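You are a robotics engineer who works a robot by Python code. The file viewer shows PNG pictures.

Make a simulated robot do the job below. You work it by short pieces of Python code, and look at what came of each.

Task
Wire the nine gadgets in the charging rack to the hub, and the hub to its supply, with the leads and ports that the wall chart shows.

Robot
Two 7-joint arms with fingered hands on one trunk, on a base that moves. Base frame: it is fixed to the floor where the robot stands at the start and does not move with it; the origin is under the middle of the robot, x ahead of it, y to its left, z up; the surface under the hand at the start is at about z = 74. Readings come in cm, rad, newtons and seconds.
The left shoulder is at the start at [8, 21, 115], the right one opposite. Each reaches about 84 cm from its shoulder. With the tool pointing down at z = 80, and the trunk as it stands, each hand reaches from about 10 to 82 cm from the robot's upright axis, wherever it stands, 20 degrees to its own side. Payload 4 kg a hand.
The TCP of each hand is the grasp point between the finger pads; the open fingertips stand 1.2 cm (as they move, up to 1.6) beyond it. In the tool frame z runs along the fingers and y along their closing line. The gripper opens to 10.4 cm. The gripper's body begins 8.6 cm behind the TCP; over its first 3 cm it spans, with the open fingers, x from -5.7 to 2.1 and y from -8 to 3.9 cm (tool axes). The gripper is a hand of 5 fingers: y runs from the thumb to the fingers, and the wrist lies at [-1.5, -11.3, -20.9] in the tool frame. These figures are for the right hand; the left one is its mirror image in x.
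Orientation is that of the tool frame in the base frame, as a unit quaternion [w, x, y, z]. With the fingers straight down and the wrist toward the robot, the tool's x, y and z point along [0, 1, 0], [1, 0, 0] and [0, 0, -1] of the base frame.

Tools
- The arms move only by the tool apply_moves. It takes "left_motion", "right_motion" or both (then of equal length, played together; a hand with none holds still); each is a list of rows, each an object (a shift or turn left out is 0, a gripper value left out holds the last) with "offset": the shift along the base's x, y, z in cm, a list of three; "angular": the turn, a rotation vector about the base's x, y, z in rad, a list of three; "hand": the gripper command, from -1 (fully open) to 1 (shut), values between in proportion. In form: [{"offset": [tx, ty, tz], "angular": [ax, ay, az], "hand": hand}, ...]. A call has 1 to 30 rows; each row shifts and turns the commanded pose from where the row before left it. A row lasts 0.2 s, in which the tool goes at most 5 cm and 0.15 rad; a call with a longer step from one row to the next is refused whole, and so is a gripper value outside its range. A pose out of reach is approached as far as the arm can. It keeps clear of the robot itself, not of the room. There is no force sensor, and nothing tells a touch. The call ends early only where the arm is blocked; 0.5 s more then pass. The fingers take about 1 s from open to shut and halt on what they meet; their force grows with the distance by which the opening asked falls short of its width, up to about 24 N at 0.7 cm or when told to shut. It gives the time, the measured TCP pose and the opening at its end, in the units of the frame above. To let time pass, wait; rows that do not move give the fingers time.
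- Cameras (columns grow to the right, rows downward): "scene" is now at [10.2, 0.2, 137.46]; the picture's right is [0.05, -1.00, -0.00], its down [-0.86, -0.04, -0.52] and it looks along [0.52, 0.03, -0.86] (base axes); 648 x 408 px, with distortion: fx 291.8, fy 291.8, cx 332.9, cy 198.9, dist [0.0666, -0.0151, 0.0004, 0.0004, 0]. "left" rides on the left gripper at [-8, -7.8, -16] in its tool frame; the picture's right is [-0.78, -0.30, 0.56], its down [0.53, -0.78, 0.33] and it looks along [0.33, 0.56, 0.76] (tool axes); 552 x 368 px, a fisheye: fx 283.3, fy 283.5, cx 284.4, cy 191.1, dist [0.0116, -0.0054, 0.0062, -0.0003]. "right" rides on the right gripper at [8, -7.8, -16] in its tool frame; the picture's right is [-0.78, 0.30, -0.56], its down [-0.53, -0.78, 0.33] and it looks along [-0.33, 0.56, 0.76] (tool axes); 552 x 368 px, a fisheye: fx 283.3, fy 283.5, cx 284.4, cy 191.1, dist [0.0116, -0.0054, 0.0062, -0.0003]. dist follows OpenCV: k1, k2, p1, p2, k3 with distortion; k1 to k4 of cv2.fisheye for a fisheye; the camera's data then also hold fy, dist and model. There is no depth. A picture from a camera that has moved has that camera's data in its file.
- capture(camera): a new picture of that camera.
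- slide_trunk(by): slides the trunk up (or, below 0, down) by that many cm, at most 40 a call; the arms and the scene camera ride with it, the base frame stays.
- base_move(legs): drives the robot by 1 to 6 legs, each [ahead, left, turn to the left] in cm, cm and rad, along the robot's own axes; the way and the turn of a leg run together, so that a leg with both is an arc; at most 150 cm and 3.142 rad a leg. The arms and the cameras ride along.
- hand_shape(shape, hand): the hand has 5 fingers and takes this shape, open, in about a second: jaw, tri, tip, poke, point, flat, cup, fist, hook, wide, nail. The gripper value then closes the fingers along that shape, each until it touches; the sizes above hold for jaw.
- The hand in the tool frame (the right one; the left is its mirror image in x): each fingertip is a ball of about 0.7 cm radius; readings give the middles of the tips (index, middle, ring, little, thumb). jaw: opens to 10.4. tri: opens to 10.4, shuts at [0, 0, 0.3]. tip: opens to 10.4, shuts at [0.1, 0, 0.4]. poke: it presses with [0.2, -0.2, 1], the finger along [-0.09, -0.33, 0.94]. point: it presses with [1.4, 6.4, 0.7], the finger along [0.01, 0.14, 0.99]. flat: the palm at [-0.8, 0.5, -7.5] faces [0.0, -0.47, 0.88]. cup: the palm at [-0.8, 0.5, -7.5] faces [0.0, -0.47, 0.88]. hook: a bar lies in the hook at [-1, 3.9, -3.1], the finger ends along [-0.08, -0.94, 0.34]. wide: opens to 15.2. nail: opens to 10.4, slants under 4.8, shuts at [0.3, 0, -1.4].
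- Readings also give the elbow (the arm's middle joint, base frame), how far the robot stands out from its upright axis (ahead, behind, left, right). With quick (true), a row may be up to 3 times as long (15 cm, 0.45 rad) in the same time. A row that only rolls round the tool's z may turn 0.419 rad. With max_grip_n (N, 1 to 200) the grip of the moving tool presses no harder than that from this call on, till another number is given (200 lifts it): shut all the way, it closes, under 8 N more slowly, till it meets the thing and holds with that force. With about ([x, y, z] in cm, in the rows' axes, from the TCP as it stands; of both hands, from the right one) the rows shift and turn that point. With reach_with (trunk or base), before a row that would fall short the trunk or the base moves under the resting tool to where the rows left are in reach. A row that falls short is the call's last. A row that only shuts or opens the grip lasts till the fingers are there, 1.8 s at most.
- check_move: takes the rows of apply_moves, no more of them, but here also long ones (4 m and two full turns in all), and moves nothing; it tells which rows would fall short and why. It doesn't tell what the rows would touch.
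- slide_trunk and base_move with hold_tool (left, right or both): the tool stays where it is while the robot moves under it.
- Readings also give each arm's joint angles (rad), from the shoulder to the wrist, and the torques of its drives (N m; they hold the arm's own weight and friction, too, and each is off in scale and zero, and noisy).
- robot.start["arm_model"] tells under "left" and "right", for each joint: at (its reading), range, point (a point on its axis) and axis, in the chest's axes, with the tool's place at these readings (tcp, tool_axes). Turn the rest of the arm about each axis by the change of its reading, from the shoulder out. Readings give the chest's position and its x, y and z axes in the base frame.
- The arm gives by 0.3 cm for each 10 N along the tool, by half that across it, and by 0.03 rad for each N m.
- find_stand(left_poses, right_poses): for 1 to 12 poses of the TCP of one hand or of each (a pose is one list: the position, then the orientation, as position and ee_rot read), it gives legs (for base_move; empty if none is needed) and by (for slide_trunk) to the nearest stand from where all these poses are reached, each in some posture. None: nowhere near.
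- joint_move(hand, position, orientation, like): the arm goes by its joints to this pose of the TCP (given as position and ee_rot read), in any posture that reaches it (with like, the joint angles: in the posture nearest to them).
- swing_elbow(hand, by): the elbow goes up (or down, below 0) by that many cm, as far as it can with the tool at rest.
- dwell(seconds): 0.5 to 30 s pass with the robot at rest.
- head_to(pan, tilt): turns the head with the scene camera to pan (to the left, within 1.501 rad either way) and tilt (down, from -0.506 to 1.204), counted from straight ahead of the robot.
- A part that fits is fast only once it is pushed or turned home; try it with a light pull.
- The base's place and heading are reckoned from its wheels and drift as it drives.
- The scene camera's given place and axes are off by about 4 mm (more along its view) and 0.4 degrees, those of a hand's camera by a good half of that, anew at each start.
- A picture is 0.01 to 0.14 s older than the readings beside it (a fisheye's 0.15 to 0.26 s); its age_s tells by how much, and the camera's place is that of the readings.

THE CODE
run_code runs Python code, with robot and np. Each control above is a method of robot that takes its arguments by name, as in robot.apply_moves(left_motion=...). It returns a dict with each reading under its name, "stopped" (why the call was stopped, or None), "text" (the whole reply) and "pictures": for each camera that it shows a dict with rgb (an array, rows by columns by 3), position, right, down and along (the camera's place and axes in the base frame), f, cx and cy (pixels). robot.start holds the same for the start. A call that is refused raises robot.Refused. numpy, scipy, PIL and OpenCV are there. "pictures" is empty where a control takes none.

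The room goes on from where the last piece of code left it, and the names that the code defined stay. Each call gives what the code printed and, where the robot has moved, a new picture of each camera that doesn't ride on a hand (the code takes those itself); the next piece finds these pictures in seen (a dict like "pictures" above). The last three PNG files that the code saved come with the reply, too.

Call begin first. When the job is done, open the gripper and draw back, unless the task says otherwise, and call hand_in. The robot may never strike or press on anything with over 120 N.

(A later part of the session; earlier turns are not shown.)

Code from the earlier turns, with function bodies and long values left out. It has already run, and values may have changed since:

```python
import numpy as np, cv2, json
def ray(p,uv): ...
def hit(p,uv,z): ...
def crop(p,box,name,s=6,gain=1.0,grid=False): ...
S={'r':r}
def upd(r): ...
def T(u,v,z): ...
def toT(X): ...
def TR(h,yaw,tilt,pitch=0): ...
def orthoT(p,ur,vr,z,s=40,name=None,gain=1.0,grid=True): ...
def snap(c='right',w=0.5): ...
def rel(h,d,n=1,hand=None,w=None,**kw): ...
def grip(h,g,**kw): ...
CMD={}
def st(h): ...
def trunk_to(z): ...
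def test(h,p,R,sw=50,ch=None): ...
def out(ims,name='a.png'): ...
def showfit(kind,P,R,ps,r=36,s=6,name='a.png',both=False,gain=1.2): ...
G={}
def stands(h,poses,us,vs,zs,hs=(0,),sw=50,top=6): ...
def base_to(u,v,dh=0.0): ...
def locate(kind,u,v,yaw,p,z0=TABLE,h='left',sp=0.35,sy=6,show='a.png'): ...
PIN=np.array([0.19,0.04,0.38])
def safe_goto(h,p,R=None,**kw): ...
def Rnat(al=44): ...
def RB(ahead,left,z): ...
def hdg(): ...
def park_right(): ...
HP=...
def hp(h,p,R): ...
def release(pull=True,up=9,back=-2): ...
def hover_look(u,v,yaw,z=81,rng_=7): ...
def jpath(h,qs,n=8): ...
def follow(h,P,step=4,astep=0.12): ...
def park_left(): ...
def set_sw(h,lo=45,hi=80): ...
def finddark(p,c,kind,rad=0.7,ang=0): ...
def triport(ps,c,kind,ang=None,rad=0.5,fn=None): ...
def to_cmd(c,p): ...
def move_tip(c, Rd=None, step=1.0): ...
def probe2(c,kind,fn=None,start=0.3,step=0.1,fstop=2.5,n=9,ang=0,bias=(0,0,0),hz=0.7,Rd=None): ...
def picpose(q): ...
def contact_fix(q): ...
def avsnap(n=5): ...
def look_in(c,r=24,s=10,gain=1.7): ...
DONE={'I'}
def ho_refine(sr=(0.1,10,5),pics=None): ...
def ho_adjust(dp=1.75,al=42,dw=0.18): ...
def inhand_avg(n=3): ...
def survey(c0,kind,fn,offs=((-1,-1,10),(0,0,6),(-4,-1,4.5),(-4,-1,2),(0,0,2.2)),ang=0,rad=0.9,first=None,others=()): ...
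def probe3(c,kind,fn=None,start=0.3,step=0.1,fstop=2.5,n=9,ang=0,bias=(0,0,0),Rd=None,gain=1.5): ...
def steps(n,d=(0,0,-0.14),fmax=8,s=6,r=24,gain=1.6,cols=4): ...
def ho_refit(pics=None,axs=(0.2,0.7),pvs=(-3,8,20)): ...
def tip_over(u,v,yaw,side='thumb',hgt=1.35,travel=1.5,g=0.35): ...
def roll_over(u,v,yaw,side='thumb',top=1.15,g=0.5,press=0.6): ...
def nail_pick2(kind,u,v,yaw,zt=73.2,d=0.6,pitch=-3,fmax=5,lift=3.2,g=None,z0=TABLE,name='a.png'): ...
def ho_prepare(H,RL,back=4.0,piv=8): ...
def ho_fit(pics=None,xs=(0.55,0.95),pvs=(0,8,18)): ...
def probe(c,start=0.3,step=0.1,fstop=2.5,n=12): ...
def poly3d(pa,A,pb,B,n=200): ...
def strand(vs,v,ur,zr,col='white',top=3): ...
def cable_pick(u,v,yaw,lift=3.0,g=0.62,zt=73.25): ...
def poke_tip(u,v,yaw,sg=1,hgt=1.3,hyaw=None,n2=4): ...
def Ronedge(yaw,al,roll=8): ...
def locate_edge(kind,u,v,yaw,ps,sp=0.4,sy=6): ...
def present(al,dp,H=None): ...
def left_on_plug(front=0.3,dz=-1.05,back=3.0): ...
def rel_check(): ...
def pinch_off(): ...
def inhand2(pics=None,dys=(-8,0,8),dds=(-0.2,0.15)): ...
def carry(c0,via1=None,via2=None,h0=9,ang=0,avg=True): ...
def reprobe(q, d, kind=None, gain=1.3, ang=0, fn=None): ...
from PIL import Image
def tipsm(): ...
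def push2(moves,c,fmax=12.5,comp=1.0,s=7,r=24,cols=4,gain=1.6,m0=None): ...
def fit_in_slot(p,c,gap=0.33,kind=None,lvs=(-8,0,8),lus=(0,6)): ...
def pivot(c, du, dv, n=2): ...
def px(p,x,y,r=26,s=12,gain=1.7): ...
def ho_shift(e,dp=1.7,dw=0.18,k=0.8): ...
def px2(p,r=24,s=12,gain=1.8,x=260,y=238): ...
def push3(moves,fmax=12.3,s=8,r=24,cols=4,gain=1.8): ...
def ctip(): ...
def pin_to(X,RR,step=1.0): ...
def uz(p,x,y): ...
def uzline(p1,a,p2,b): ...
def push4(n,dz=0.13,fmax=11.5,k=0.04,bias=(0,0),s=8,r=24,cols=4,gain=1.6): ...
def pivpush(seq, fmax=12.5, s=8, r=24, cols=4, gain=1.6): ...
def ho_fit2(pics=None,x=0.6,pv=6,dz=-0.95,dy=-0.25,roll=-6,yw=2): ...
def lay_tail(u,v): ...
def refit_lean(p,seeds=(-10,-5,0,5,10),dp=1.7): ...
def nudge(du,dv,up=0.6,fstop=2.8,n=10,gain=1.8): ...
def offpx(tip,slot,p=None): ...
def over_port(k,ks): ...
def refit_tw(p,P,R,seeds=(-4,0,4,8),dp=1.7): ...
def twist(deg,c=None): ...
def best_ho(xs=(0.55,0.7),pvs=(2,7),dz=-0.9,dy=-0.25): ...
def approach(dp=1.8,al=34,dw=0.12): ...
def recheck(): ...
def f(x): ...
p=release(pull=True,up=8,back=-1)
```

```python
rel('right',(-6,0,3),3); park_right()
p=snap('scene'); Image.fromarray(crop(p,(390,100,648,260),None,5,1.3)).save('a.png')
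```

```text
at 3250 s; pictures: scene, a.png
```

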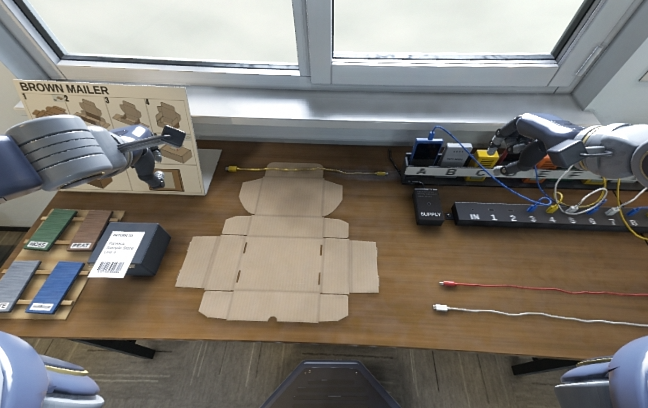

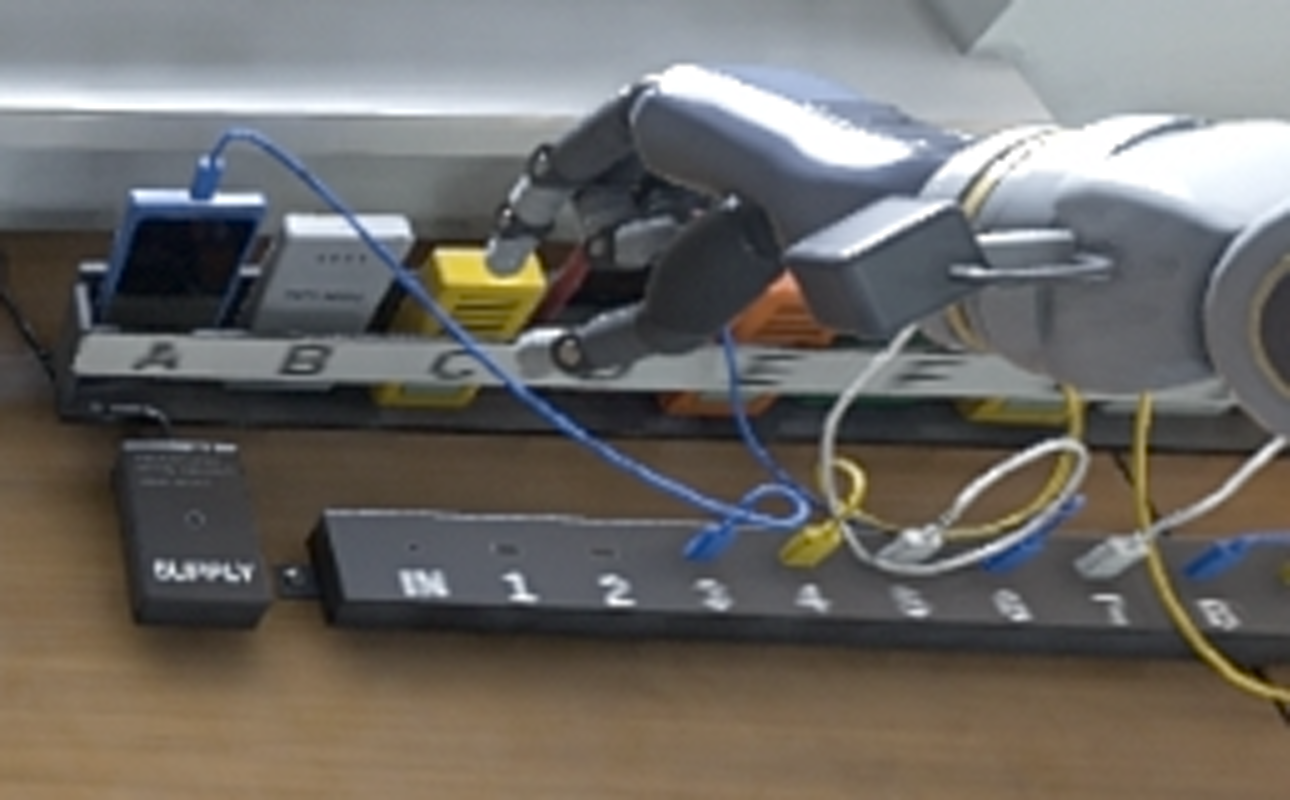

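```python
print(HP)
R=TR('left',0,0,-3)
poses=[(T(82.3,39,73.3),R),(T(82.3,39,81),R),(T(75,35,100),TR('left',0,-10,-15))]
stands('left',poses,[13,15,17],[10,14,18,22,26],[112,116,120,123],top=10)
hp('left',*poses[0])
p=snap('scene'); orthoT(p,(66,96),(-10,62),74.4,16,'a.png',gain=1.3)
```

```text
{'lit': (-5.5, 3.5, -4.5), 'litk': (-5.8, 3, -9), 'idxk': (1.5, 4.3, -8), 'thb': (2.4, -3, -7), 'wrist': (-1.5, -11.3, -20.9), 'cam': (8.7, -8.7, -17.3)}
(0.78, 15, 10, 116, 0, array([ 0.64,  0.88, -1.12,  0.89,  0.64, -0.75,  0.21]), 50)
(0.78, 15, 18, 120, 0, array([ 0.46,  0.83, -1.13,  0.82,  0.46, -0.68,  0.46]), 50)
(0.78, 17, 10, 120, 0, array([ 0.68,  0.81, -1.16,  0.88,  0.61, -0.66,  0.21]), 50)
(0.77, 13, 14, 116, 0, array([ 0.5 ,  0.91, -1.08,  0.8 ,  0.59, -0.73,  0.29]), 50)
(0.76, 15, 14, 120, 0, array([ 0.53,  0.83, -1.12,  0.8 ,  0.55, -0.65,  0.32]), 50)
(0.76, 17, 10, 116, 0, array([ 0.73,  0.84, -1.17,  1.  ,  0.61, -0.78,  0.25]), 50)
(0.76, 17, 14, 123, 0, array([ 0.57,  0.77, -1.17,  0.81,  0.51, -0.6 ,  0.35]), 50)
(0.76, 17, 22, 123, 0, array([ 0.4 ,  0.77, -1.18,  0.82,  0.33, -0.66,  0.63]), 50)
(0.75, 17, 14, 120, 0, array([ 0.62,  0.79, -1.19,  0.92,  0.5 , -0.69,  0.37]), 50)
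(0.75, 17, 18, 123, 0, array([ 0.5 ,  0.77, -1.2 ,  0.83,  0.41, -0.62,  0.51]), 51)
left {'lit': [86, 44, 78], 'litk': [85, 45, 82], 'idxk': [86, 38, 82], 'thb': [79, 37, 80], 'wrist': [70, 40, 94], 'cam': [73, 30, 90]}
at 3251 s; pictures: scene, a.png
```

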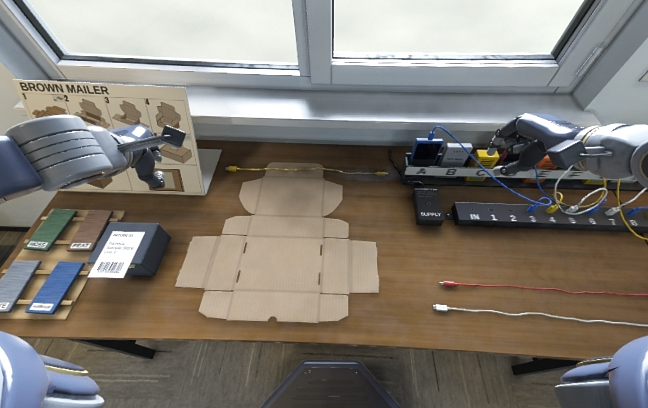

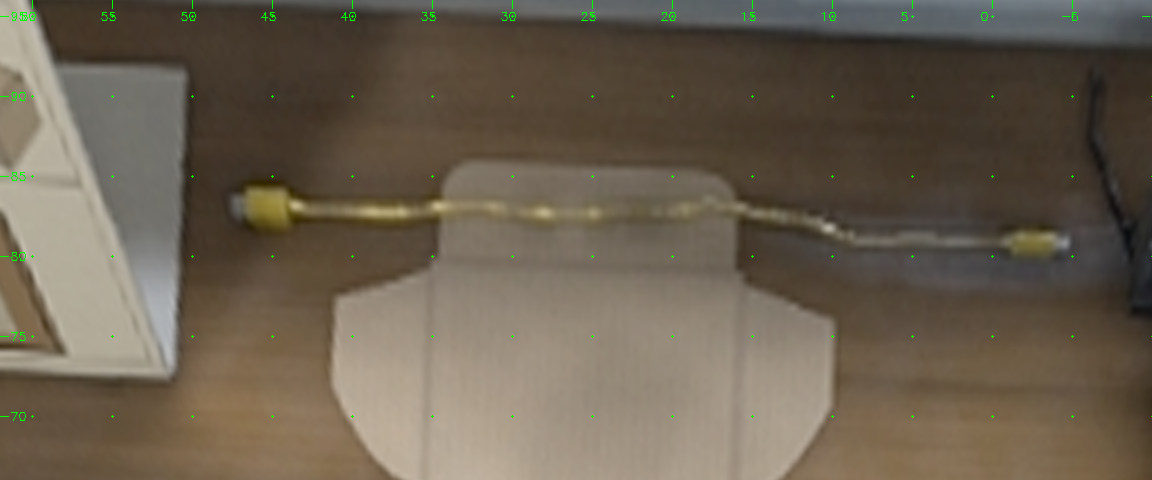

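```python
safe_goto('left',RB(48,22,102),TR('left',0,0,-8))
safe_goto('right',RB(40,-30,108))
base_to(16,13.5); trunk_to(120); set_sw('left')
R=TR('left',0,0,-3)
safe_goto('left',T(76,37,92),R,step=2); st('left')
p=snap('left'); Image.fromarray(p['rgb']).resize((1104,736),Image.LANCZOS).save('a.png')
orthoT(p,(74,94),(30,54),74.4,36,'b.png',gain=1.4)
```

```text
base (array([16.42, 13.86]), np.float64(-0.0038623279155293733))
chest [14.39, 15.81, 120.04]
left tcp [63.93 35.44 99.21] q [ 1.15  1.31 -1.5   2.13  0.74 -1.31  0.98] elb [ 34.08  61.91 112.59] sw 75 open 2.69
left tcp [75.97 37.07 92.  ] q [ 0.89  1.27 -1.53  1.54  0.81 -1.06  0.76] elb [ 40.56  57.94 110.98] sw 76 open 2.69
at 3260 s; pictures: scene, a.png, b.png
```

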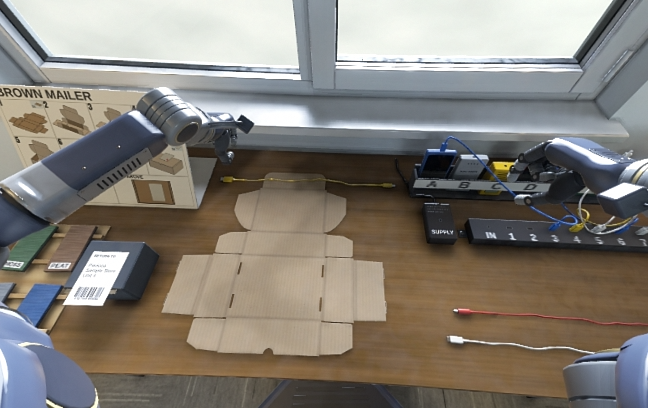

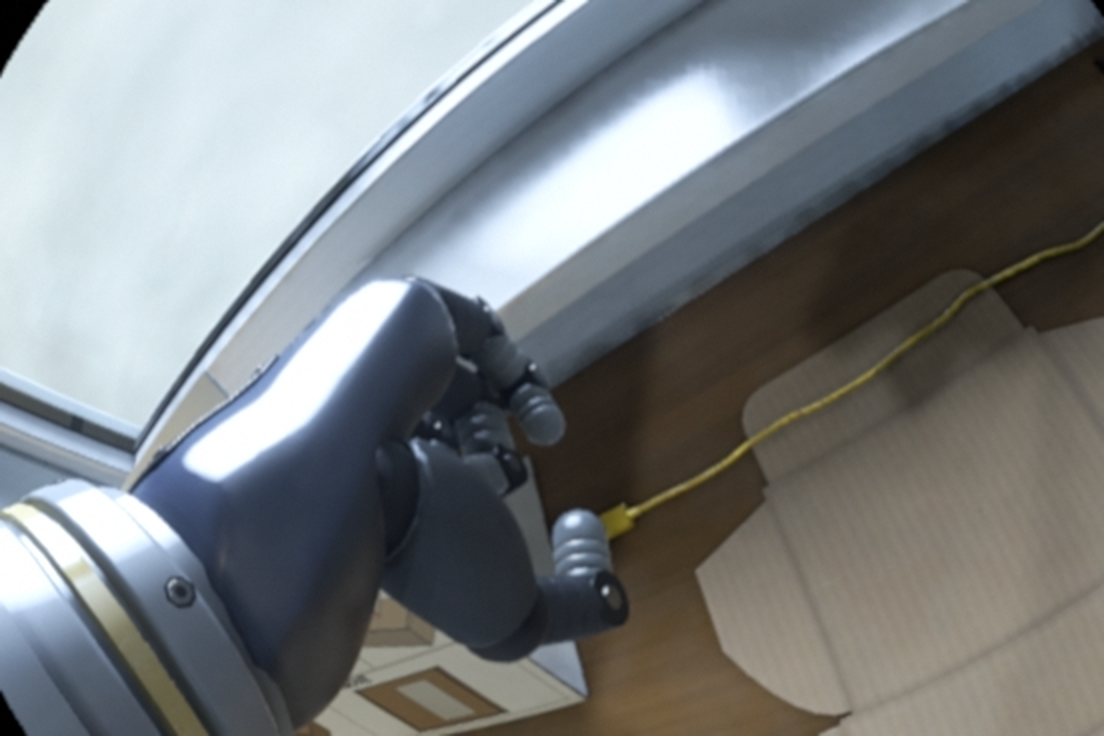

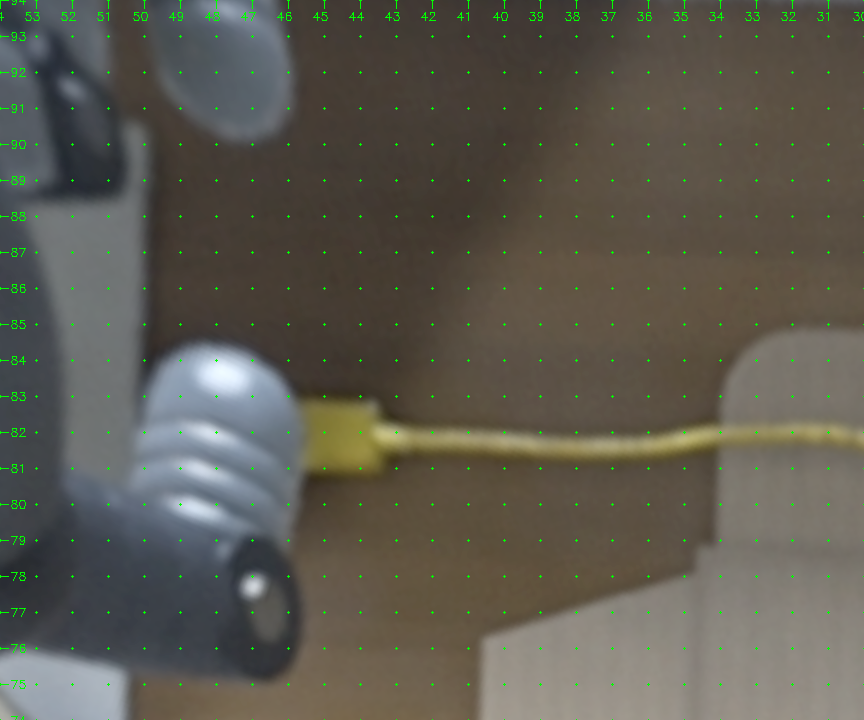

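```python
ps=snap('scene',0); Image.fromarray(crop(ps,(250,90,400,170),None,7,1.2,grid=True)).save('a.png')
def uzl(p,uv):
    d=toT(ray(p,uv)[0]); o=toT(p['position']); return o[[0,2]],d[[0,2]]
def isect(a,b):
    x=np.linalg.solve(np.c_[a[1],-b[1]],b[0]-a[0]); return a[0]+x[0]*a[1]
for ul in [(350,83),(350,103),(350,146)]:
    print(ul,[np.round(isect(uzl(p,ul),uzl(ps,(330,y))),1).tolist() for y in (120,124,128,132,136,152)])
```

```text
(350, 83) [[12.9, 154.3], [-4.1, 169.0], [141.7, 43.3], [46.4, 125.5], [37.3, 133.3], [30.3, 139.4]]
(350, 103) [[52.5, 121.8], [57.1, 117.4], [63.9, 110.8], [75.1, 99.9], [97.1, 78.7], [-46.3, 217.0]]
(350, 146) [[62.3, 113.7], [64.2, 111.3], [66.5, 108.5], [69.1, 105.3], [72.2, 101.4], [93.4, 75.4]]
at 3260 s; pictures: a.png
```

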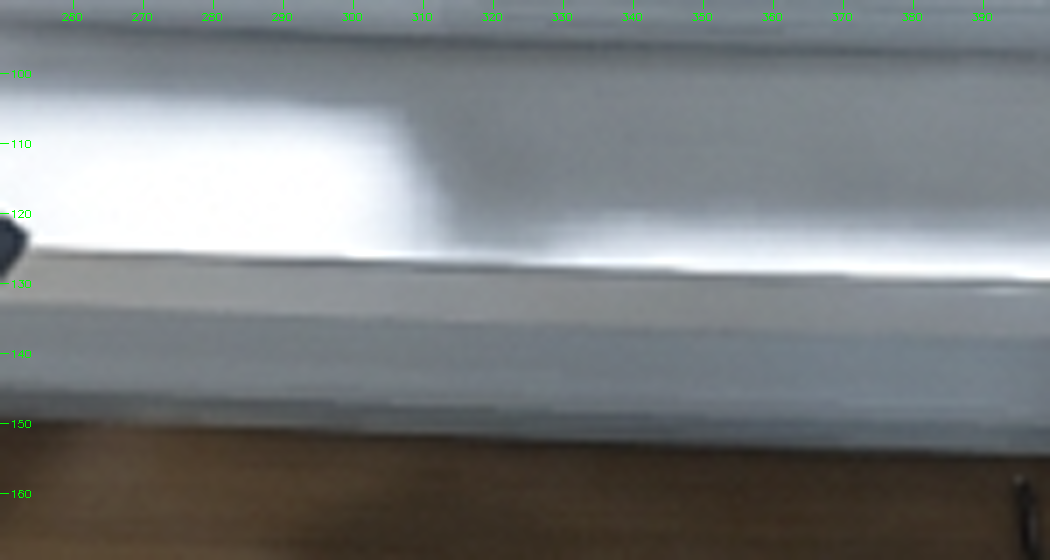

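```python
p_hi=p
safe_goto('left',T(76,37,81),TR('left',0,0,-3),step=2); set_sw('left',45,65)
p=snap('left'); Image.fromarray(p['rgb']).resize((1104,736),Image.LANCZOS).save('a.png')
orthoT(p,(74,90),(32,54),74.4,40,'b.png',gain=1.4)
```

```text
left tcp [75.98 37.06 81.02] q [ 0.89  0.94 -1.52  1.38  0.54 -0.91  0.66] elb [ 38.1   54.71 102.24] sw 63 open 2.69
at 3262 s; pictures: scene, a.png, b.png
```

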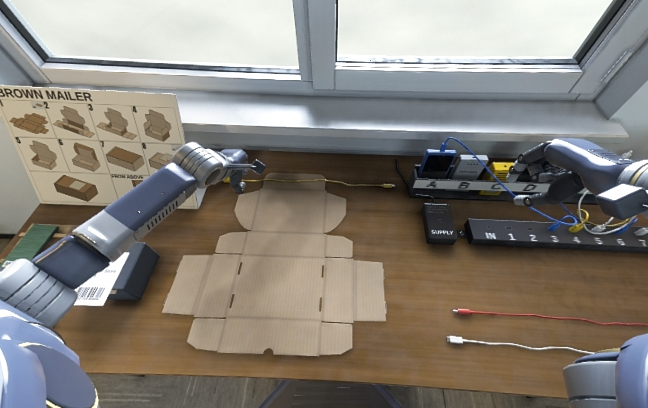

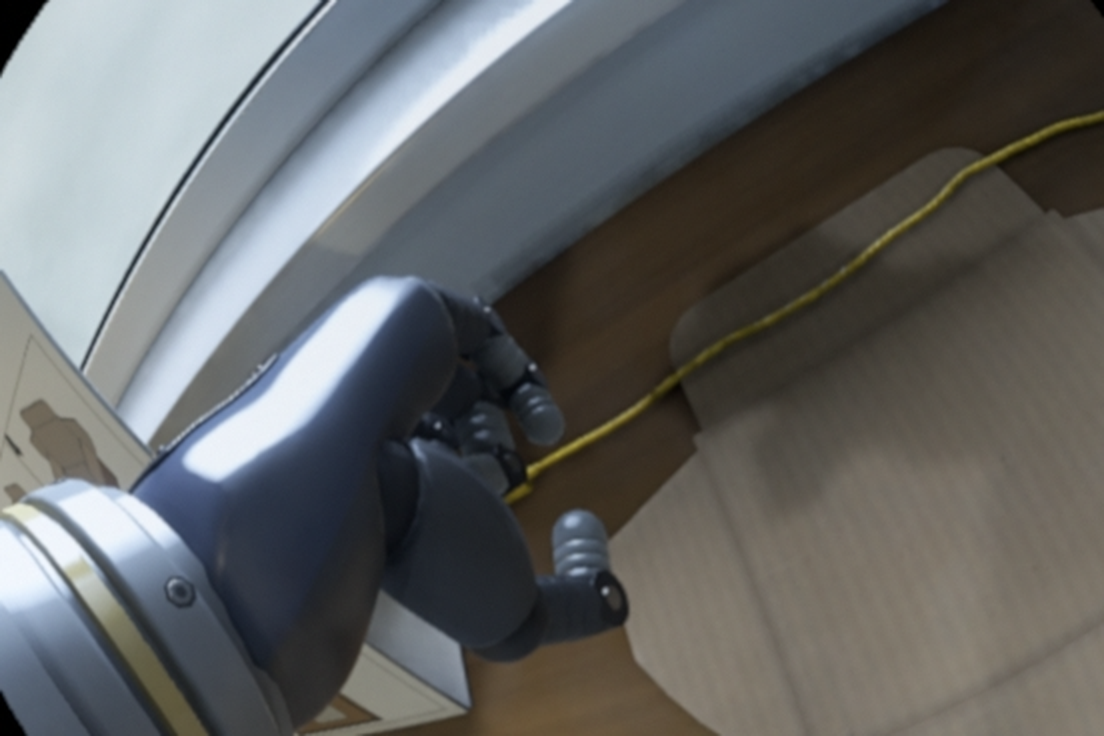

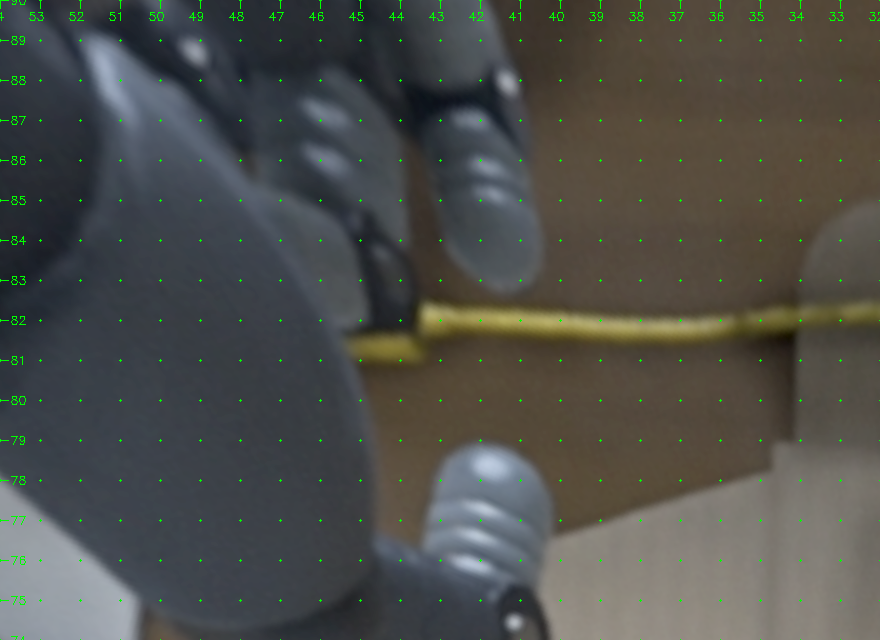

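```python
print('top',isect(uzl(p,(250,36)),uzl(ps,(330,127.5))),isect(uzl(p,(250,36)),uzl(p_hi,(300,116))))
print('low',isect(uzl(p,(250,59)),uzl(ps,(330,135.5))),isect(uzl(p,(250,59)),uzl(p_hi,(300,135))))
print('cable',isect(uzl(p,(310,210)),uzl(p_hi,(345,241))))
```

```text
top [91.49 87.02] [91.51 87.01]
low [88.71 86.57] [90.25 85.86]
cable [81.52 74.67]
at 3262 s; pictures: none, as the robot has not moved
```

```python
safe_goto('left',T(80,39,78),step=1.5)
cable_pick(81.6,40.3,-2); print(S['r']['left_opening'],S['r']['left_fingertips'][0],S['r']['left_fingertips'][4]); st('left')
```

```text
lag 0.07 grip 0.0
0.0 [-0.39, 0.38, -1.34] [-0.28, -0.89, -1.47]
left tcp [81.78 40.65 76.11] q [ 0.72  0.98 -1.48  0.96  0.75 -0.64  0.41] elb [ 41.61  52.44 103.28] sw 68 open 0.0
at 3271 s; pictures: scene, b.png
```

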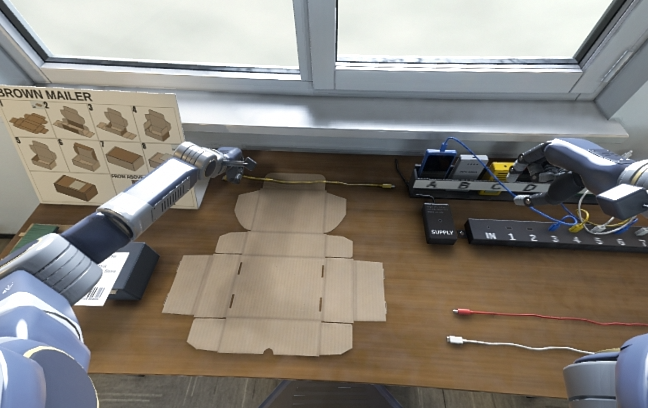

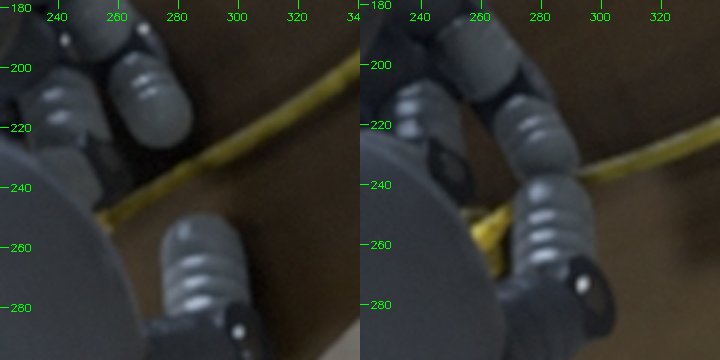

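```python
safe_goto('left',T(80,38,84),step=1.2); p=snap('left'); ps=snap('scene',0)
out([px(p,285,240,60,5,1.5),px(ps,250,160,60,5,1.3)])
```

```text
at 3273 s; pictures: scene, a.png
```

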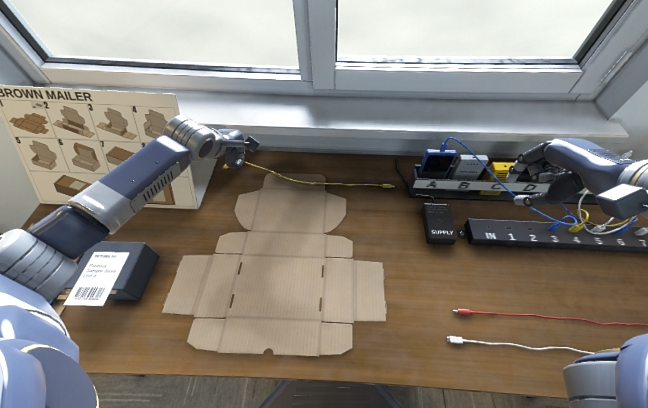

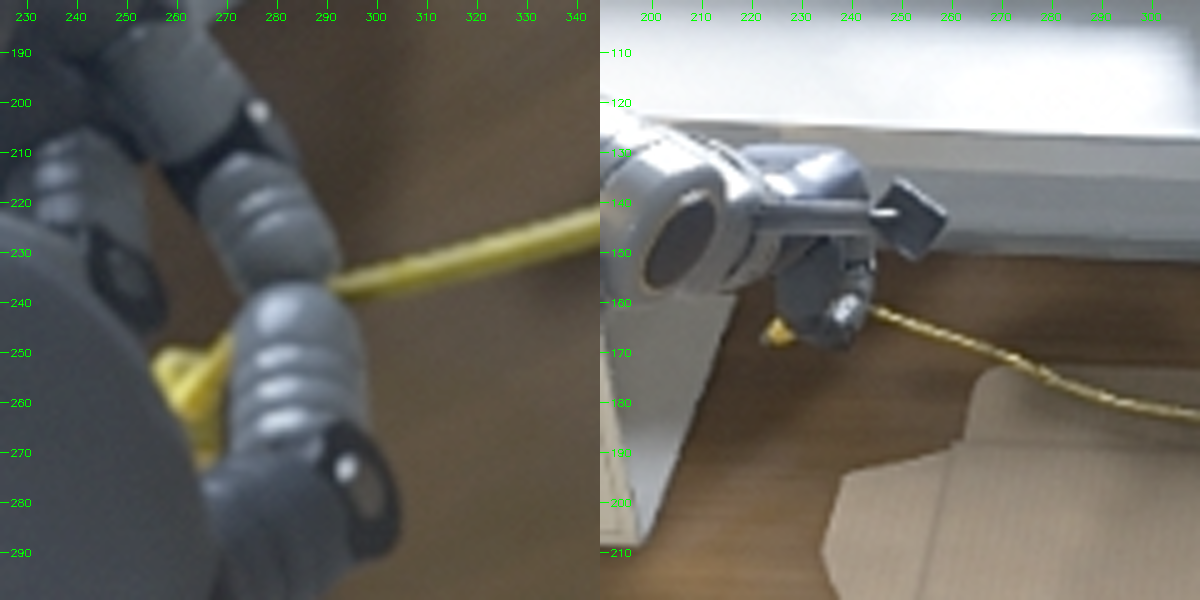

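```python
safe_goto('right',RB(28,-42,108),TR('right',hdg()-10,-10,-25)); st('right')
for pt,ang in [((79,33,95),(0,-5,-12)),((77,25,105),(-5,-10,-22)),((74,14,114),(-10,-10,-30)),((71,6,121),(-15,-10,-35)),((67,5,125),(-15,-10,-38))]:
    safe_goto('left',T(*pt),TR('left',*ang),step=1.5,astep=0.06)
set_sw('left'); upd(robot.dwell(seconds=1))
p=snap('left'); Image.fromarray(p['rgb']).resize((828,552),Image.LANCZOS).save('b.png')
```

```text
right tcp [ 44.39 -28.38 108.07] q [ 1.88  0.53 -0.37  2.28  1.39 -1.81 -0.15] elb [ 19.14 -20.08  92.89] sw 10 open 2.32
left tcp [ 67.05   5.03 124.83] q [ 0.11  1.61 -1.04  1.83  0.46 -1.6   1.24] elb [ 53.6   39.43 120.04] sw 72 open 0.0
at 3288 s; pictures: scene, b.png
```

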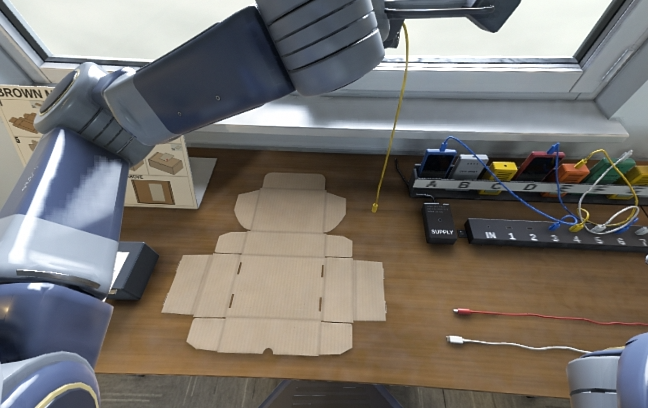

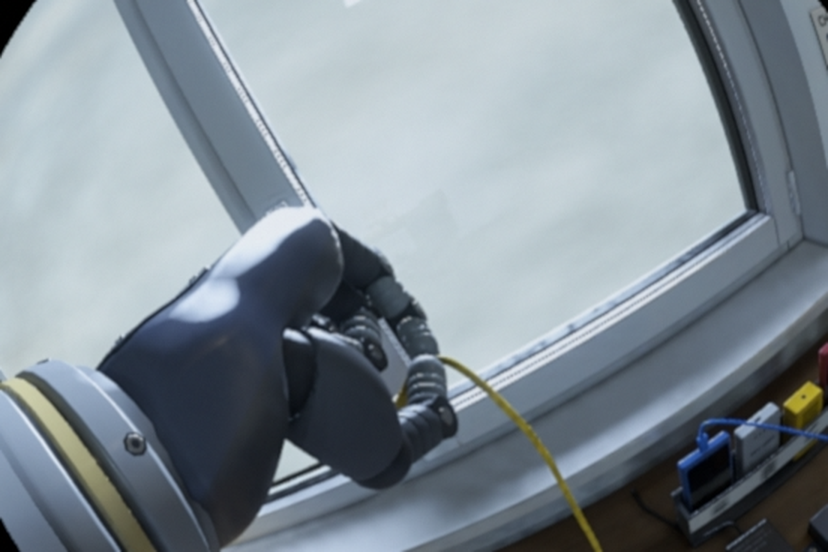

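```python
base_to(4,-2); base_to(3.5,-24); upd(robot.dwell(seconds=2)); st('left')
print(test('left',T(53,-43,121),TR('left',-20,-10,-35)))
for v in (-12,): print(test('left',T(52,v,73.5),TR('left',0,0,-3)))
```

```text
base (array([ 3.48, -1.99]), np.float64(-0.005862327915529347))
base (array([  4.21, -24.35]), np.float64(-0.0028623279155293724))
left tcp [ 54.72 -32.97 124.69] q [ 0.11  1.61 -1.04  1.83  0.46 -1.6   1.24] elb [ 41.85   1.44 120.31] sw 72 open 0.0
(True, array([-0.31,  1.33, -0.85,  1.62,  0.11, -1.6 ,  1.02]), 0.41, 50)
(True, array([ 0.98,  0.61, -1.83,  1.61,  0.  , -1.03,  1.04]), 0.73, 49)
at 3296 s; pictures: scene
```

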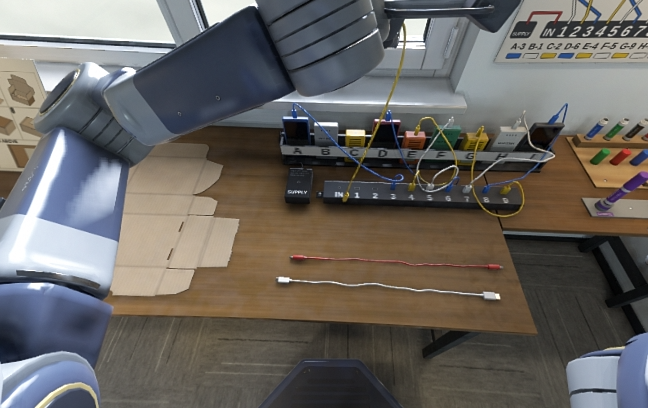

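```python
safe_goto('left',T(53,-41,124.5),TR('left',-18,-10,-38),step=0.8)
upd(robot.dwell(seconds=8))
ims=[]
for i in range(4):
    p=snap('scene',0.5); ims.append(px(p,385,200,50,3,1.2))
out(ims); print([np.round(toT(hit(p,(385,210),z)[0]),1) for z in (78,80,82,84)])
```

```text
[array([ 57.1, -38.4,  78. ]), array([ 55.8, -38. ,  80. ]), array([ 54.5, -37.5,  82. ]), array([ 53.2, -37.1,  84. ])]
at 3312 s; pictures: scene, a.png
```

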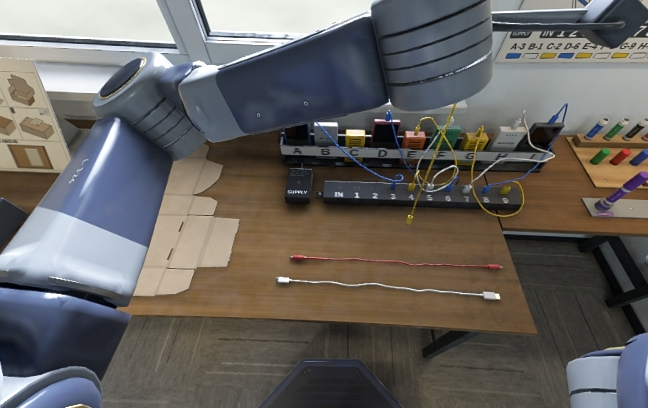

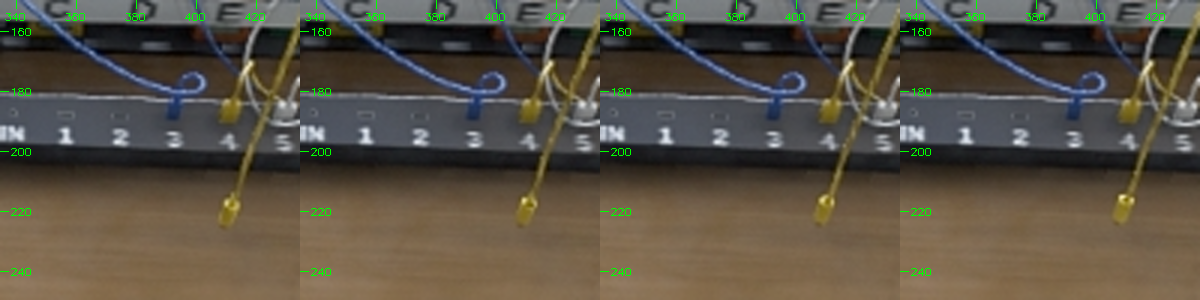

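```python
safe_goto('left',T(54,-51,123),TR('left',-25,-10,-38),step=0.5); upd(robot.dwell(seconds=3))
for pt,ang,sp in [((54,-51,117.5),(-25,-10,-36),0.8),((54,-45,114.5),(-22,-10,-33),0.8),((53.5,-35,106),(-15,-8,-25),1.2),((53,-24,94),(-8,-4,-14),1.5),((52.5,-14,83),(-2,0,-5),1.5)]:
    safe_goto('left',T(*pt),TR('left',*ang),step=sp,astep=0.06)
set_sw('left'); p=snap('left'); Image.fromarray(p['rgb']).resize((828,552),Image.LANCZOS).save('b.png')
```

```text
left tcp [ 52.46 -14.26  82.88] q [ 0.78  1.   -1.84  1.83  0.25 -1.22  1.29] elb [ 29.04  15.77 104.28] sw 70 open 0.0
at 3334 s; pictures: scene, b.png
```

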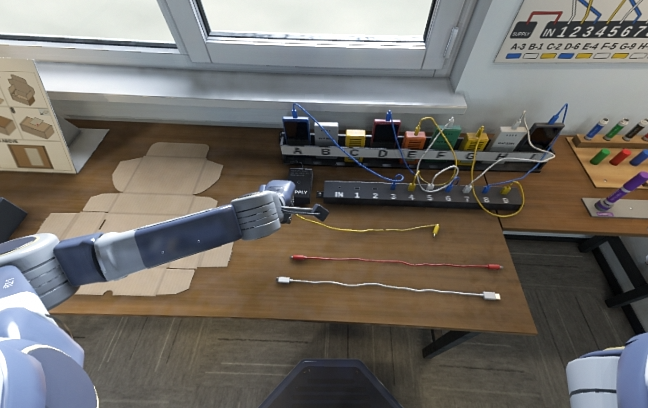

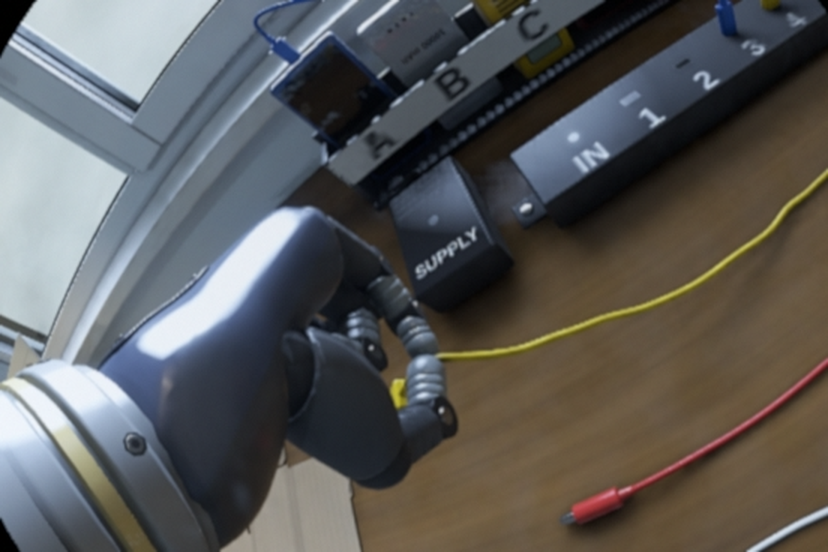

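```python
safe_goto('left',T(52,-9.5,78),TR('left',0,0,-3),step=1.0)
safe_goto('left',T(52,-10.2,74.0),step=0.6); p0=snap('left')
grip('left',0.6,max_grip_n=200); p1=snap('left'); rel('left',(0,0,6),4); p2=snap('left')
out([px(q,275,240,60,4,1.3) for q in (p0,p1,p2)])
p=hover_look(52,-4.3,0)
```

```text
left tcp [52.91 -1.16 81.04] q [ 1.18  1.1  -1.95  1.8   0.4  -0.92  1.06] elb [ 21.13  22.13 107.08] sw 80 open 2.12
at 3344 s; pictures: scene, a.png, b.png
```

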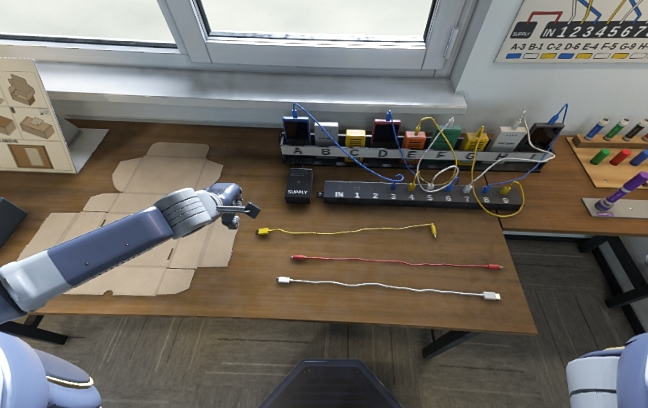

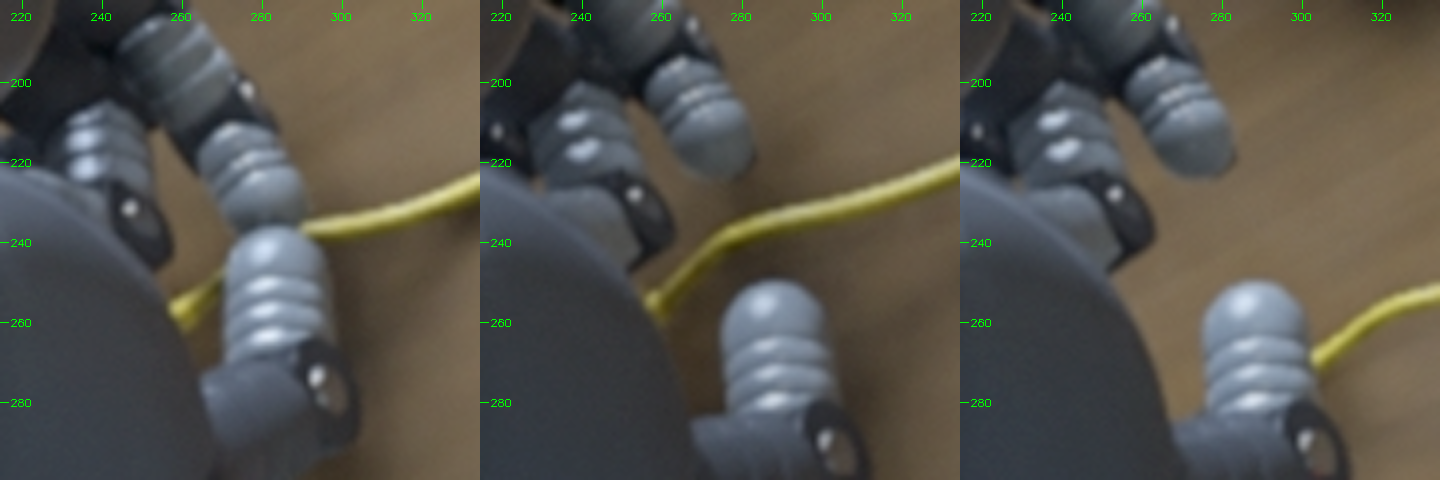

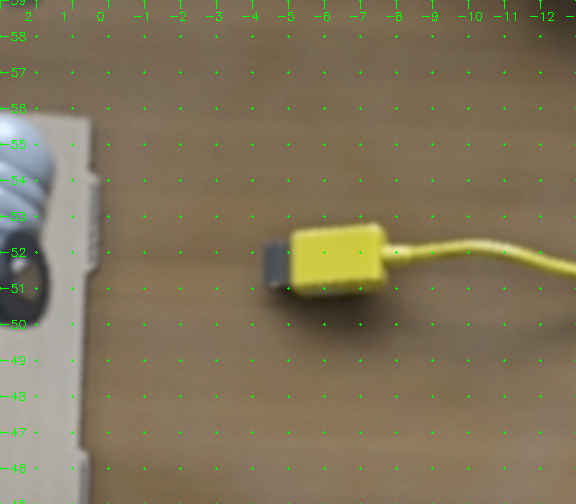

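```python
set_sw('left',45,70); p=snap('left'); L=locate('A',51.8,-5.1,3,p,show='b.png'); G['col']='yellow'
nail_pick2('A',*L)
```

```text
left tcp [53.01 -1.27 81.02] q [ 1.25  0.91 -1.83  1.8   0.38 -0.99  0.83] elb [ 17.89  20.22 101.89] sw 65 open 2.12
plug at [51.74 -5.1  74.55] yaw 4.9 score 32.1
goto err left [-0.37  0.05  0.34]
plug at [51.68 -5.25 74.55] yaw 7.3 score 20.5
corr [-0.06 -0.15] touch: lag -0.06 0.17 [-0.29  0.04  2.32] [74.79 74.74]
grip 1.19
lifted, opening 1.15
at 3354 s; pictures: scene, b.png, a.png
```

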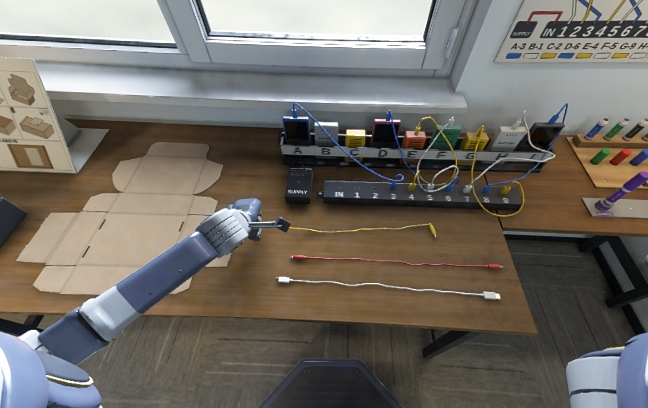

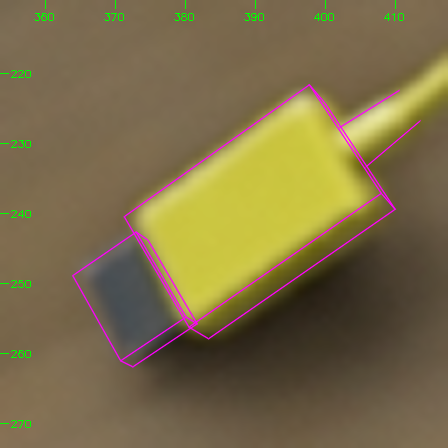

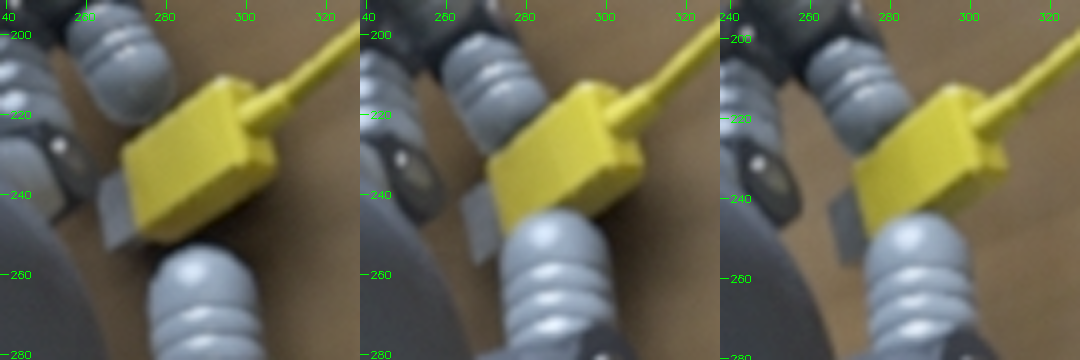

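```python
rel('left',(1,0,7),4)
park_right()
ho_prepare(RB(50,6,88),TR('left',hdg()-18,-10,-35))
best_ho(xs=(0.5,0.7),pvs=(-12,-4,4))
```

```text
goto err right [0.02 0.5  0.07]
left tcp [ 54.23 -18.53  88.21] q [ 1.32  0.55 -2.    1.89 -0.32 -0.55  1.05] elb [14.38 13.1  95.01] sw 40 open 1.07
right tcp [ 55.22 -22.63  90.35] q [ 0.44  1.06 -1.26  1.24  1.43 -1.31  1.48] elb [ 34.39 -58.26 104.6 ] sw 59 open 2.61
score 21.4 in left tool [ 0.92 -0.17 -1.37] rot [-5.8  15.09 -1.2 ] ax -0.18 open 1.09
a [0.14 0.99 0.02]
right {'lit': [54, -28, 87], 'litk': [56, -32, 89], 'idxk': [61, -28, 91], 'thb': [58, -25, 97], 'wrist': [56, -37, 108], 'cam': [63, -29, 108]}
score 21.0 in left tool [ 0.38 -0.22 -0.94] rot [ -8.92 -11.75   2.55] ax -0.31
score 19.1 in left tool [ 0.51 -0.3  -0.97] rot [-7.7  -4.97  3.24] ax -0.17
score 19.0 in left tool [ 0.41 -0.24 -0.95] rot [-5.93  3.67  0.77] ax -0.22
score 20.2 in left tool [ 0.72 -0.28 -0.85] rot [ -8.67 -12.11   3.38] ax -0.09
score 18.1 in left tool [ 0.78 -0.22 -1.03] rot [-9.56 -5.65  3.54] ax -0.13
score 17.4 in left tool [ 0.77 -0.25 -0.91] rot [-4.82  3.34  0.26] ax -0.18
at 3367 s; pictures: scene, a.png
```

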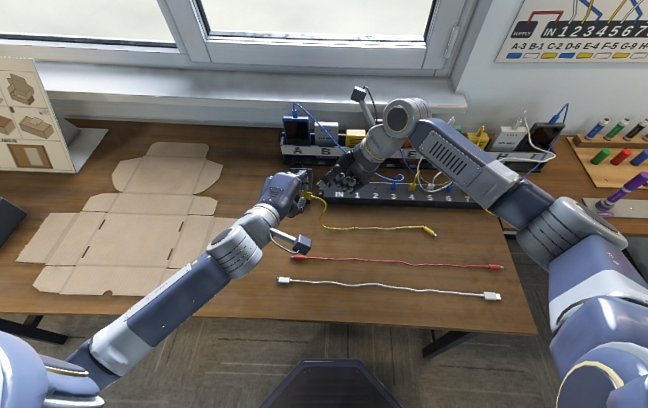

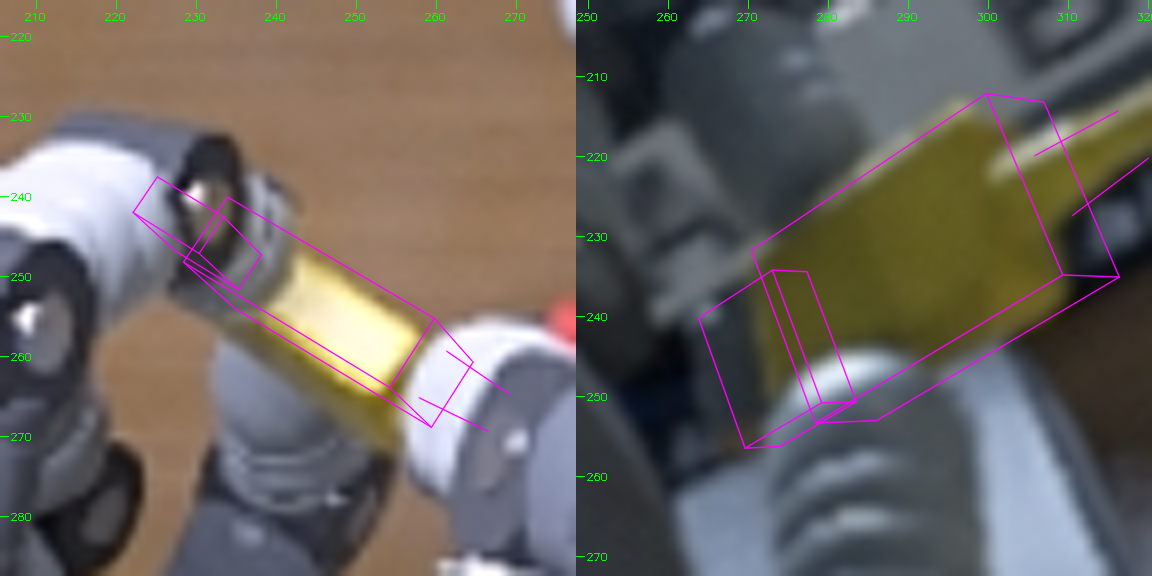

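```python
res=[ho_fit2(S['pics'],x=x,dz=dz,pv=pv,dy=-0.25) for x in (0.5,0.7) for pv in (-16,-22) for dz in (-0.8,-1.0)]
b=max(res,key=lambda r:r[0]); S['ho']=(b[1],b[2]); S['ax']=b[3]
showfit(G['kind'],b[1],b[2],list(S['pics']),r=36,s=8)
P1,R1=S['ho']; print(toT(R1[:,0]))
for al in (34,42):
    RR=R1@Rnat(al).T; t=P1-1.8*R1[:,0]-RR@PIN; print(al,test('right',t,RR)); hp('right',t,RR)
hp('left',*CMD['left'])
```

```text
score 20.4 in left tool [ 0.37 -0.22 -0.86] rot [ -8.81 -14.46   3.05] ax -0.33
score 19.4 in left tool [ 0.4 -0.2 -0.9] rot [ -7.57 -14.5    3.94] ax -0.22
score 17.8 in left tool [ 0.55 -0.19 -0.71] rot [ -7.16 -19.4    3.66] ax -0.09
score 15.2 in left tool [ 0.56 -0.28 -0.87] rot [ -5.06 -19.13   3.56] ax -0.16
score 20.2 in left tool [ 0.72 -0.27 -0.75] rot [ -8.44 -14.97   3.79] ax -0.11
score 17.8 in left tool [ 0.72 -0.27 -0.83] rot [ -8.43 -13.63   3.84] ax -0.11
score 17.0 in left tool [ 0.69 -0.21 -0.71] rot [ -6.29 -19.28   4.24] ax -0.18
score 13.3 in left tool [ 0.64 -0.29 -0.89] rot [ -5.94 -18.82   4.36] ax -0.19
[ 0.48  0.82 -0.33]
34 (True, array([ 0.3 ,  0.92, -1.21,  1.57,  0.79, -1.53,  2.31]), 0.48, 50)
right {'lit': [49, -27, 88], 'litk': [49, -30, 92], 'idxk': [56, -28, 92], 'thb': [54, -22, 97], 'wrist': [47, -29, 111], 'cam': [57, -25, 109]}
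42 (True, array([ 0.21,  0.96, -1.12,  1.46,  0.84, -1.63,  2.17]), 0.38, 49)
right {'lit': [50, -27, 89], 'litk': [50, -30, 93], 'idxk': [57, -27, 93], 'thb': [55, -22, 97], 'wrist': [49, -27, 112], 'cam': [59, -23, 109]}
left {'lit': [56, -13, 93], 'litk': [54, -11, 96], 'idxk': [53, -18, 97], 'thb': [48, -18, 92], 'wrist': [35, -9, 98], 'cam': [36, -20, 99]}
at 3367 s; pictures: a.png
```

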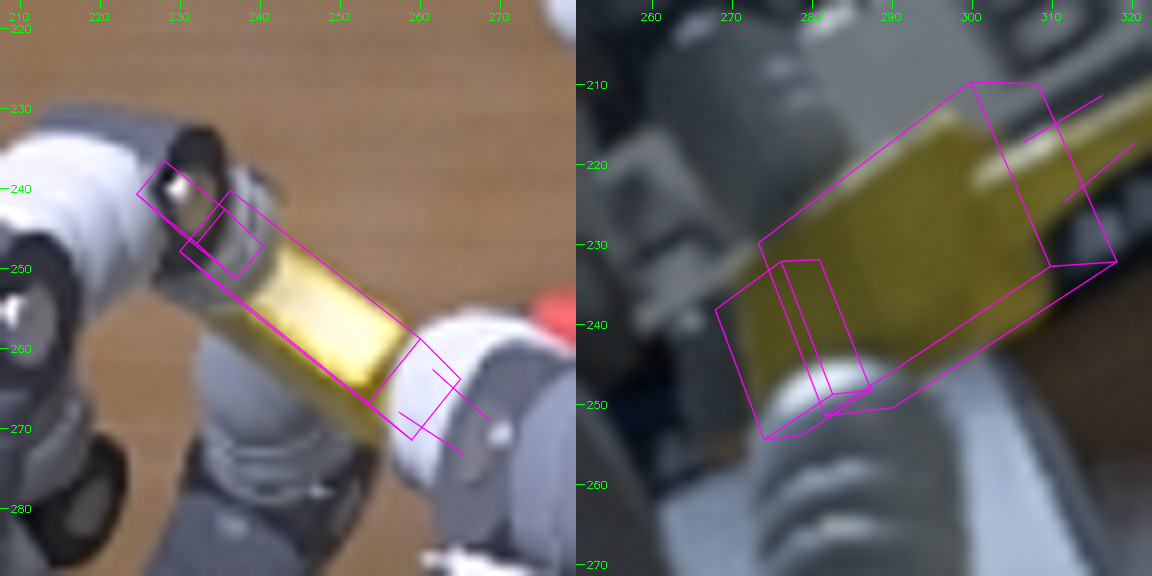

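```python
res=[ho_fit2(S['pics'],x=x,dz=-0.85,pv=-12,dy=-0.25,roll=ro) for x in (0.7,0.95) for ro in (-25,-16,4,12)]
b=max(res,key=lambda r:r[0]); S['ho']=(b[1],b[2]); S['ax']=b[3]
showfit(G['kind'],b[1],b[2],list(S['pics']),r=36,s=8,both=True)
```

```text
score 20.4 in left tool [ 0.68 -0.24 -0.79] rot [-24.35 -10.22   1.18] ax -0.23
score 21.1 in left tool [ 0.76 -0.25 -0.85] rot [-15.07 -11.15   2.82] ax -0.09
score 18.9 in left tool [ 0.65 -0.25 -1.01] rot [  3.93 -11.6    4.49] ax -0.22
score 17.6 in left tool [ 0.64 -0.26 -1.02] rot [  8.83 -11.86   4.8 ] ax -0.24
score 20.9 in left tool [ 1.02 -0.26 -0.86] rot [-21.98 -10.36   1.99] ax -0.27
score 22.7 in left tool [ 1.   -0.26 -0.83] rot [-15.51 -10.52   2.34] ax -0.25
score 18.1 in left tool [ 0.83 -0.27 -0.94] rot [  2.72 -12.6    3.13] ax -0.26
score 16.8 in left tool [ 0.8  -0.25 -0.97] rot [  9.15 -11.98   4.94] ax -0.37
at 3367 s; pictures: a.png
```

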